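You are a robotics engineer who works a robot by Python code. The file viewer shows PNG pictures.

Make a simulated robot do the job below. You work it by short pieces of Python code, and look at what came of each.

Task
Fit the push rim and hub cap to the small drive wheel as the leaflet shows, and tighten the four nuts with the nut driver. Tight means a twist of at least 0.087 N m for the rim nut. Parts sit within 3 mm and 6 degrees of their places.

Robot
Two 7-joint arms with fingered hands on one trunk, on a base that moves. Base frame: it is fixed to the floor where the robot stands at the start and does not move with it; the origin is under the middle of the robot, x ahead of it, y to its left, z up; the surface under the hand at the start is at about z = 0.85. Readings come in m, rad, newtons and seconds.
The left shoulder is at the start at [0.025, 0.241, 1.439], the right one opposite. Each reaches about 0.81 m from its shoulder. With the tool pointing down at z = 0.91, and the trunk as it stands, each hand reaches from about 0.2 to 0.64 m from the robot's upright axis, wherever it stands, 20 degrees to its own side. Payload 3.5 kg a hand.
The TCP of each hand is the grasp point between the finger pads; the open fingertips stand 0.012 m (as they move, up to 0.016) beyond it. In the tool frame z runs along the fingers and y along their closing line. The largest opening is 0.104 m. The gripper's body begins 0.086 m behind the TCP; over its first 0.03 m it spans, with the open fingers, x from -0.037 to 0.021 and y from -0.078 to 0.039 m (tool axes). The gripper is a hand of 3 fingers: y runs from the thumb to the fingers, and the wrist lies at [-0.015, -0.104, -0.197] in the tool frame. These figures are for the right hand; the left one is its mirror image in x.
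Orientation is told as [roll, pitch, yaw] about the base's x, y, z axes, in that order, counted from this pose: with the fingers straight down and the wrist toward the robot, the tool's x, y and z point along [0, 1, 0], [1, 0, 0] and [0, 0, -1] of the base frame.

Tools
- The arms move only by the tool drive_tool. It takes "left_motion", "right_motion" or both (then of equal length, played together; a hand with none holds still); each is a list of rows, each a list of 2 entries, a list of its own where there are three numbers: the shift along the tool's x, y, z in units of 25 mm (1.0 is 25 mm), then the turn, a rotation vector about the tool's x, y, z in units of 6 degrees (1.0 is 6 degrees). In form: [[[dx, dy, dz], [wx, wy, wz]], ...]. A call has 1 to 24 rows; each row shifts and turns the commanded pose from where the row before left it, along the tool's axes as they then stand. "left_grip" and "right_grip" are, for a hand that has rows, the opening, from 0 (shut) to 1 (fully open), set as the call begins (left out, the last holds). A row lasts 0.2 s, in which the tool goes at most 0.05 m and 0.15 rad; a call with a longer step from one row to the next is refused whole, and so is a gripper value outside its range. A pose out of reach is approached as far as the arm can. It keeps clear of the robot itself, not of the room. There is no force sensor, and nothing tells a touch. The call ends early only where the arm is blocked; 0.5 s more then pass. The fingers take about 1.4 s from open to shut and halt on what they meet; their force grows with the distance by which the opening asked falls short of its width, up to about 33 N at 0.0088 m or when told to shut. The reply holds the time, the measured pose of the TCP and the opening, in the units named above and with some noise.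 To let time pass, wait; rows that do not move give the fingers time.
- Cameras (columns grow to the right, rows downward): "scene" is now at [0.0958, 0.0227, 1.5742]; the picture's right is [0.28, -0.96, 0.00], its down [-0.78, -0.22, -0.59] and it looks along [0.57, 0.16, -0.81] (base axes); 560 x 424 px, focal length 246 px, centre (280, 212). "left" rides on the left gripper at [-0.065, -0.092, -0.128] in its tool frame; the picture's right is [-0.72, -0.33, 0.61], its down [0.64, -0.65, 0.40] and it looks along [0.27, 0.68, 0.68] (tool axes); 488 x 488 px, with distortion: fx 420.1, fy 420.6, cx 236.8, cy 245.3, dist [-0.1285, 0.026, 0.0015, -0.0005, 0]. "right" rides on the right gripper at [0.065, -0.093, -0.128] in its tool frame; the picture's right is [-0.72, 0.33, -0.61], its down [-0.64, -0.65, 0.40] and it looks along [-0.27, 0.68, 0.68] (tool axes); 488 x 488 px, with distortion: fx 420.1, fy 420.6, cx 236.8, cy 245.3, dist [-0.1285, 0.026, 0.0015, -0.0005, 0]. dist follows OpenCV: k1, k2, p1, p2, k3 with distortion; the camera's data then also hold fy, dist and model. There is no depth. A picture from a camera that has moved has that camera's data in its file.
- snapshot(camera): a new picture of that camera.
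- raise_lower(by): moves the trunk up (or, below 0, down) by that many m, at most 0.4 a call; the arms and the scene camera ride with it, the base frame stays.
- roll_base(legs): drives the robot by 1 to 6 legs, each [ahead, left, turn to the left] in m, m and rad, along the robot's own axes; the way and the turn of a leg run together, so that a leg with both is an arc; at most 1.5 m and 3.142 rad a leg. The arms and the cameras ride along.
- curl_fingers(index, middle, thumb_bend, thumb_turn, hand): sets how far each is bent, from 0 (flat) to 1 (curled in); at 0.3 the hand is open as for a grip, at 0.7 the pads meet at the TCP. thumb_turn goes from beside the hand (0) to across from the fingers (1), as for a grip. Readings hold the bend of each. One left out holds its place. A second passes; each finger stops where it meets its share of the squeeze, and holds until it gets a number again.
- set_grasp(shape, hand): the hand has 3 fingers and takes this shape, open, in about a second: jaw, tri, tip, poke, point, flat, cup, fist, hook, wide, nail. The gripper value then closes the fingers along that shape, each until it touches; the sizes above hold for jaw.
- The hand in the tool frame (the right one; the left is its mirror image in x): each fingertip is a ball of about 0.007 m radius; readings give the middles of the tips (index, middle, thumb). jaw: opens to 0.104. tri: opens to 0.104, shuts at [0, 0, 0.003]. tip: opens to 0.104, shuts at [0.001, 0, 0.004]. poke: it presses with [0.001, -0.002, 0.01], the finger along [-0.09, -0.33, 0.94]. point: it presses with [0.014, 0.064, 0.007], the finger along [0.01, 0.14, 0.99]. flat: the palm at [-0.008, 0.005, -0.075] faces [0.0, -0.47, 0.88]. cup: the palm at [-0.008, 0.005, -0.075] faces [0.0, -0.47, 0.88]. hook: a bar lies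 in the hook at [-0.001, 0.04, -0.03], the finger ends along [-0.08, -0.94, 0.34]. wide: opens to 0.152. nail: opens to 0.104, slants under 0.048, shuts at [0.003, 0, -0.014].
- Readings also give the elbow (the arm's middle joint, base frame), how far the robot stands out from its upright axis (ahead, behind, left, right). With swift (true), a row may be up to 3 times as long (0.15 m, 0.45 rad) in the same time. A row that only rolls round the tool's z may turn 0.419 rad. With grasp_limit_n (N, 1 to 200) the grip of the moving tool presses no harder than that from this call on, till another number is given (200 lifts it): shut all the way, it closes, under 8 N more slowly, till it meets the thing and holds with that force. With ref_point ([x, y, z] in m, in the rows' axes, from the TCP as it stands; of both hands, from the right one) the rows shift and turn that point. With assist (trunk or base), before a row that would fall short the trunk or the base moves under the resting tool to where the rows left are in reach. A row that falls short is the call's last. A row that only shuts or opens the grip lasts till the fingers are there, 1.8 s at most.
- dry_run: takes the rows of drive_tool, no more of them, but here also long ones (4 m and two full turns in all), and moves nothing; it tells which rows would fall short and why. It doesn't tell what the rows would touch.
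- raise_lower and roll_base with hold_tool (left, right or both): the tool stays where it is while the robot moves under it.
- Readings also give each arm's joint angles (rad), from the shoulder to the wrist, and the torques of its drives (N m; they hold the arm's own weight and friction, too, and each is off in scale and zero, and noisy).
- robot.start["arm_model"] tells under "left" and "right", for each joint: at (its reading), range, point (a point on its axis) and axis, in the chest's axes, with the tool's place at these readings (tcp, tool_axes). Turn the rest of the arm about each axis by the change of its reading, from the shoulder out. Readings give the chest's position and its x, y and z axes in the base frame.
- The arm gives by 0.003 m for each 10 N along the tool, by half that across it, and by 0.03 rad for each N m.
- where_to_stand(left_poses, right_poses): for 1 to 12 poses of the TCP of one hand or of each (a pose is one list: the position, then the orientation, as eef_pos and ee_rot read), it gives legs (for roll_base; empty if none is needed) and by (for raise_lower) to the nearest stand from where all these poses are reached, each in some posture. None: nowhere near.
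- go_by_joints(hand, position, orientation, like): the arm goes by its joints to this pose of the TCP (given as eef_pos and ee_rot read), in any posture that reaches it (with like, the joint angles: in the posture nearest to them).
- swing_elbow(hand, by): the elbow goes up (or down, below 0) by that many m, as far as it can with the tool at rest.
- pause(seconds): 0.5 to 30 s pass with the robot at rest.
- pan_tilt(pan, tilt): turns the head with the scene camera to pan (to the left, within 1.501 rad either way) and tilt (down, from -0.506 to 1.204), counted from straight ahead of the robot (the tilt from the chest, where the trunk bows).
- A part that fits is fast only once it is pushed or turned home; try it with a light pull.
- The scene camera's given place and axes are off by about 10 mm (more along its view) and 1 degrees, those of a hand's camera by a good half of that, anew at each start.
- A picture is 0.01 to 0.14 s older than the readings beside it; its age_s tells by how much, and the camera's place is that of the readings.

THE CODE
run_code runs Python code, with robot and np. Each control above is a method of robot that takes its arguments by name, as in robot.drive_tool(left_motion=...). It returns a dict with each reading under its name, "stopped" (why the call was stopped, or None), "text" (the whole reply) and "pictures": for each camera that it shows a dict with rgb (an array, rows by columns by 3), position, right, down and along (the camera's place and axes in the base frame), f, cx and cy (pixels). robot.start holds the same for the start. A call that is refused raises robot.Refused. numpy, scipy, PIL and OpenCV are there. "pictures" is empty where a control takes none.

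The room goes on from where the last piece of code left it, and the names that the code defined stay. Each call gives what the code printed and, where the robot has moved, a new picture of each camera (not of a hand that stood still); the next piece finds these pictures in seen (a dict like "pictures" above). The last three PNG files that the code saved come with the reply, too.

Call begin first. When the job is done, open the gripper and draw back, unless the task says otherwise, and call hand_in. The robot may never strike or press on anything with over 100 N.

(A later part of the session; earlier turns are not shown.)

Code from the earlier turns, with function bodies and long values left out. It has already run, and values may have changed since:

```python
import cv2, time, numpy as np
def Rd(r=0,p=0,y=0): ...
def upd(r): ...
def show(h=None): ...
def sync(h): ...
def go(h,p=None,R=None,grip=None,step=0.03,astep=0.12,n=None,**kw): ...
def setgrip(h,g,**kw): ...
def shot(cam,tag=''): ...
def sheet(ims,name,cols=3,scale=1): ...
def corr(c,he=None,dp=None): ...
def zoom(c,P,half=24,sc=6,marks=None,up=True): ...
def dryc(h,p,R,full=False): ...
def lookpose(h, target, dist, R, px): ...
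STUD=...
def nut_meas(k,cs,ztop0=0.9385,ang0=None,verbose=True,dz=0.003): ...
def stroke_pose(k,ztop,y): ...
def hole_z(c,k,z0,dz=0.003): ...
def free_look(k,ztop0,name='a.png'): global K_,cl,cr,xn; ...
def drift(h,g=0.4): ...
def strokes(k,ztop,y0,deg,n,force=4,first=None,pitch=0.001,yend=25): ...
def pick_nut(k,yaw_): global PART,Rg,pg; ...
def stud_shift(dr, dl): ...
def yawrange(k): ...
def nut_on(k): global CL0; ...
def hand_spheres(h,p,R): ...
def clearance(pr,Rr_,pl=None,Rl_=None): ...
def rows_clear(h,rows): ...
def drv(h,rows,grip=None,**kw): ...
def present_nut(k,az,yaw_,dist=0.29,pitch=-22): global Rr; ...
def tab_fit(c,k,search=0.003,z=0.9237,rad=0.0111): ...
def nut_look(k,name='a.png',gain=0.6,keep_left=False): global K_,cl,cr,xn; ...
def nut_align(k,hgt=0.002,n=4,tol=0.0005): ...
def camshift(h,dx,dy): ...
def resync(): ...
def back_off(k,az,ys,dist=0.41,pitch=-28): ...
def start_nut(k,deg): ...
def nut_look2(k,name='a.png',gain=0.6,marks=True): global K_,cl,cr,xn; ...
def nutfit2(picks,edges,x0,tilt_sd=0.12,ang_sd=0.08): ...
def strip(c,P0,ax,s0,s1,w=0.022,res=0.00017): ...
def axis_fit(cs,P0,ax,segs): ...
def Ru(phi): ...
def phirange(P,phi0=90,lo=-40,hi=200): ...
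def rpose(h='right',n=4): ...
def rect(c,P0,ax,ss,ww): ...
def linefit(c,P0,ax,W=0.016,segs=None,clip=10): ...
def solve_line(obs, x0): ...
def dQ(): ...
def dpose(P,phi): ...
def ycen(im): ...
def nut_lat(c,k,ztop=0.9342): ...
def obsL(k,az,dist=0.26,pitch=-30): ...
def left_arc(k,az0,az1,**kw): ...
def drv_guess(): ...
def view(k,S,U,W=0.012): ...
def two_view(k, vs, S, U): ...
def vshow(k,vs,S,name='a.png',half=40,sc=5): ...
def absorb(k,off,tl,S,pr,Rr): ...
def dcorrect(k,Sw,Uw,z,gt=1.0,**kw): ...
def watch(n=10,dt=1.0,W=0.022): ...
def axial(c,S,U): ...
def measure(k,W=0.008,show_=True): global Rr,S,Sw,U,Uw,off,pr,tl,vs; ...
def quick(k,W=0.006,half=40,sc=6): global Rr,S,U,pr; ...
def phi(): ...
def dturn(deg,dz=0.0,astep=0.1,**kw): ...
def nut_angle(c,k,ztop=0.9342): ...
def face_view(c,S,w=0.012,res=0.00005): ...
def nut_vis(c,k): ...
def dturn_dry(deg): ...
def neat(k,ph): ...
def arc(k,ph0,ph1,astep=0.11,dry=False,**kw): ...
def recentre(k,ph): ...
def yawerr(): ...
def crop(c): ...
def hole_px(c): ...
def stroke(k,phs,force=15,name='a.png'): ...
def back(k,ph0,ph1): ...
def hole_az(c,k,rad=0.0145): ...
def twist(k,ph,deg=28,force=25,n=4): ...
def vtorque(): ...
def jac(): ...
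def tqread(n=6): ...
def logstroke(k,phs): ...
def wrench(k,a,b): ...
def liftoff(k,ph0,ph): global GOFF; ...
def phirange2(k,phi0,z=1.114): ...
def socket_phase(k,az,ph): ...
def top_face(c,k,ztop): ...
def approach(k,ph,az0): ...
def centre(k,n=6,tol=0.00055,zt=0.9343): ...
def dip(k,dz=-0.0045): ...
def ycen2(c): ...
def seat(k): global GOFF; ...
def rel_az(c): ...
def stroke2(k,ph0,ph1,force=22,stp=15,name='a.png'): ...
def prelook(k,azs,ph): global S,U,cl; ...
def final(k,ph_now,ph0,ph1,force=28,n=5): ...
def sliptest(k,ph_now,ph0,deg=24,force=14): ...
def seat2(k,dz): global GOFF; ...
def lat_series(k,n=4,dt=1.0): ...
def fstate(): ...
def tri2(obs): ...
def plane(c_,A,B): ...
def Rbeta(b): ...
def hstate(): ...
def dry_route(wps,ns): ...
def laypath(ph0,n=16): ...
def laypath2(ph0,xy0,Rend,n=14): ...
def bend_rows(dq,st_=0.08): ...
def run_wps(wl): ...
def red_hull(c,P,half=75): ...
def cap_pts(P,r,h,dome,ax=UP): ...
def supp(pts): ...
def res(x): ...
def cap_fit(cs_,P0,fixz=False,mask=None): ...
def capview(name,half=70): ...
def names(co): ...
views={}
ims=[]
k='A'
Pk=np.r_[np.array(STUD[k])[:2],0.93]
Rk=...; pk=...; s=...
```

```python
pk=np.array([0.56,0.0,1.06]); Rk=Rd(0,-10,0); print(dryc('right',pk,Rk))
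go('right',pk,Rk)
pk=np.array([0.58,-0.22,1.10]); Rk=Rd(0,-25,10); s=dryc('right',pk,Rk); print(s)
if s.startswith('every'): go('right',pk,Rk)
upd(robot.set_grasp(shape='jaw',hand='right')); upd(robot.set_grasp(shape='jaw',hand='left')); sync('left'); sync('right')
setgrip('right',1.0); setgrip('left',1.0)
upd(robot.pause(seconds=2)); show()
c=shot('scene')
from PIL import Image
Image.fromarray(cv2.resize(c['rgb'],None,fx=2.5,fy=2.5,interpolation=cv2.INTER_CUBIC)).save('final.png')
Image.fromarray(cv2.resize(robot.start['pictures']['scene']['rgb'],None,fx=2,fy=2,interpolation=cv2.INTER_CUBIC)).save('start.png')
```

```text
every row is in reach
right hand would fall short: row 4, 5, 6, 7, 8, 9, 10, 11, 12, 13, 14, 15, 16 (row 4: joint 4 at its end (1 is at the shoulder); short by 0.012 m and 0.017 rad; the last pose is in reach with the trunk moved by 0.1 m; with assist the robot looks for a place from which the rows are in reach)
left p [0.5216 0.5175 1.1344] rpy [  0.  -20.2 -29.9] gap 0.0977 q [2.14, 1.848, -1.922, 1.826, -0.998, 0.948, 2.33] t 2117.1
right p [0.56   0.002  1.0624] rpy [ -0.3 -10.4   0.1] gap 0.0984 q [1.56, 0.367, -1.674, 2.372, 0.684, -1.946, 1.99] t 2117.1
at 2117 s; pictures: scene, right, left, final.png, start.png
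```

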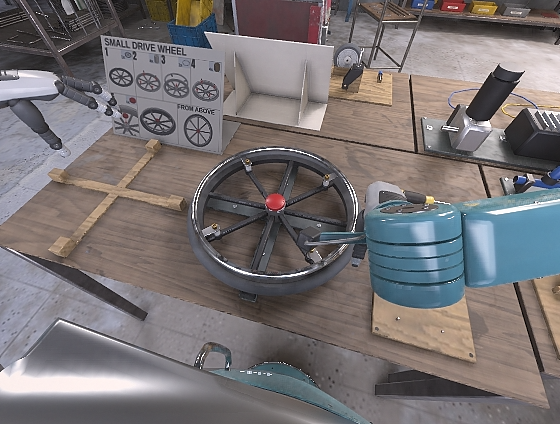

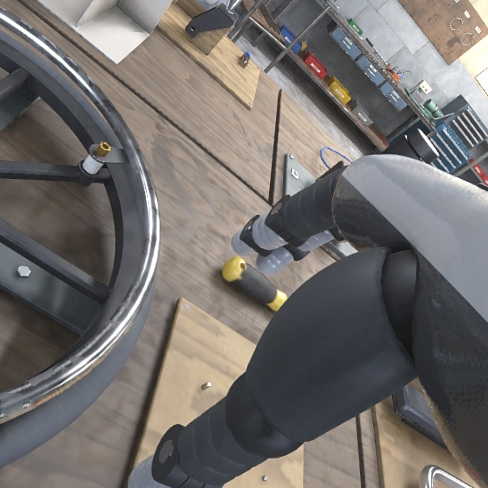

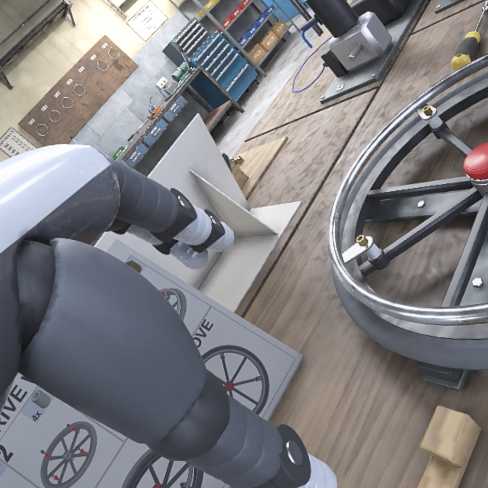

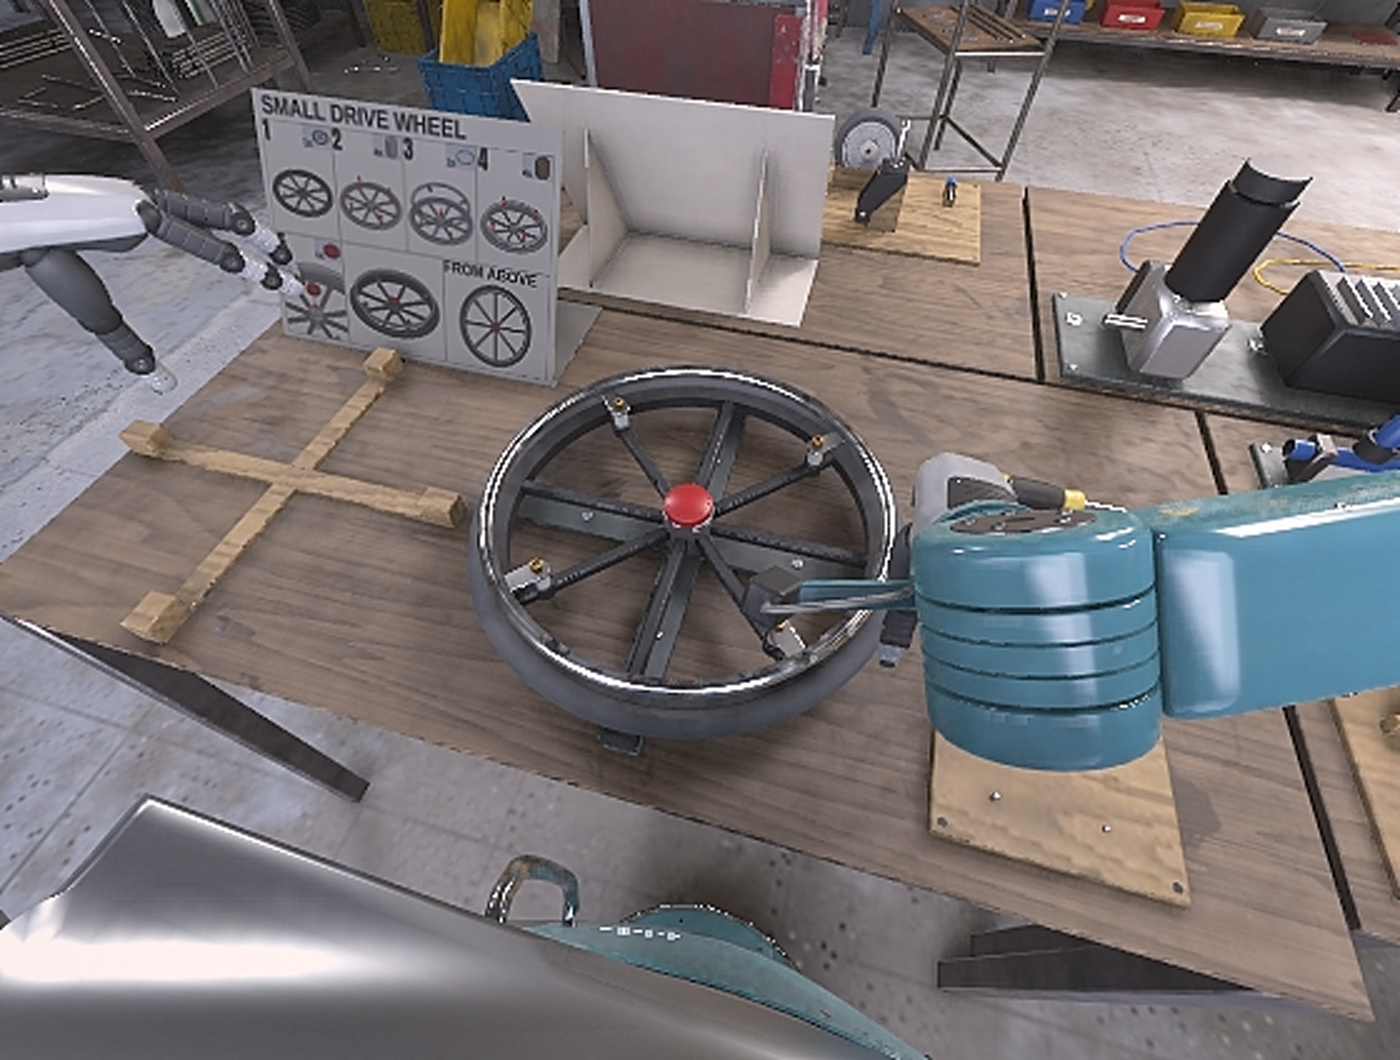

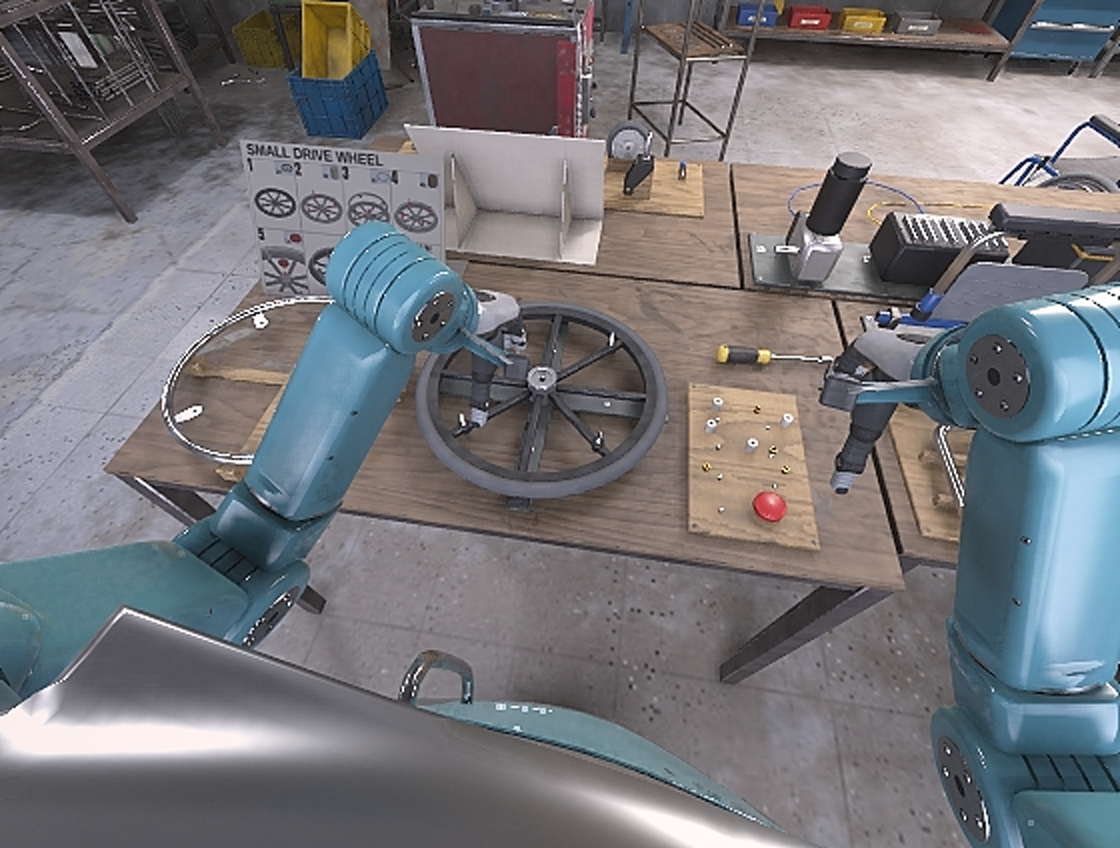

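```python
upd(robot.raise_lower(by=0.12)); sync('left'); sync('right')
pk=np.array([0.58,-0.22,1.18]); Rk=Rd(0,-20,10); s=dryc('right',pk,Rk); print(s[:100])
if s.startswith('every'): go('right',pk,Rk)
upd(robot.pause(seconds=1)); show()
```

```text
right hand would fall short: row 6, 7, 8, 9, 10, 11, 12, 13, 14, 15, 16 (row 6: joint 4 at its end (
left p [0.5206 0.5195 1.2507] rpy [ -0.2 -20.3 -29.7] gap 0.0977 q [0.97, 1.798, -1.087, 1.772, -0.611, 0.721, 2.051] t 2120.2
right p [0.561  0.0008 1.1791] rpy [ -0.3 -10.4   0.1] gap 0.0984 q [1.262, 0.394, -1.471, 2.316, 0.49, -2.009, 1.724] t 2120.2
at 2120 s; pictures: scene, right, left
```

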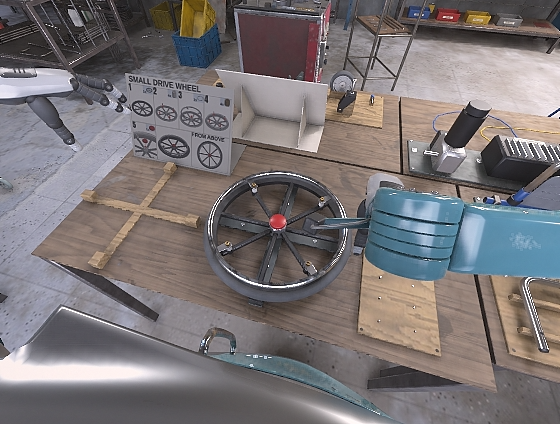

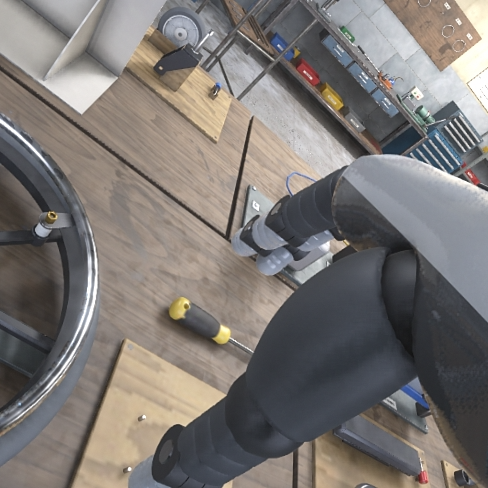

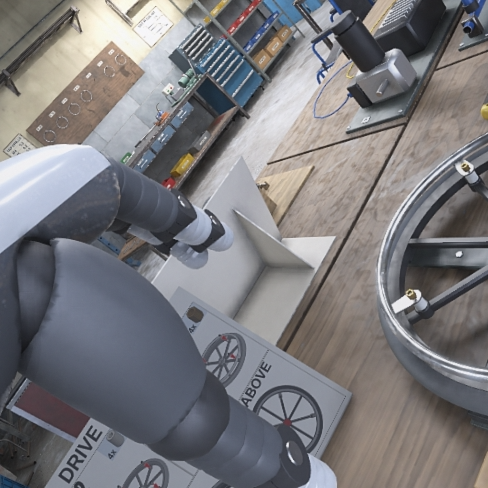

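Request:
hand_in()

```text
Handed in.
```

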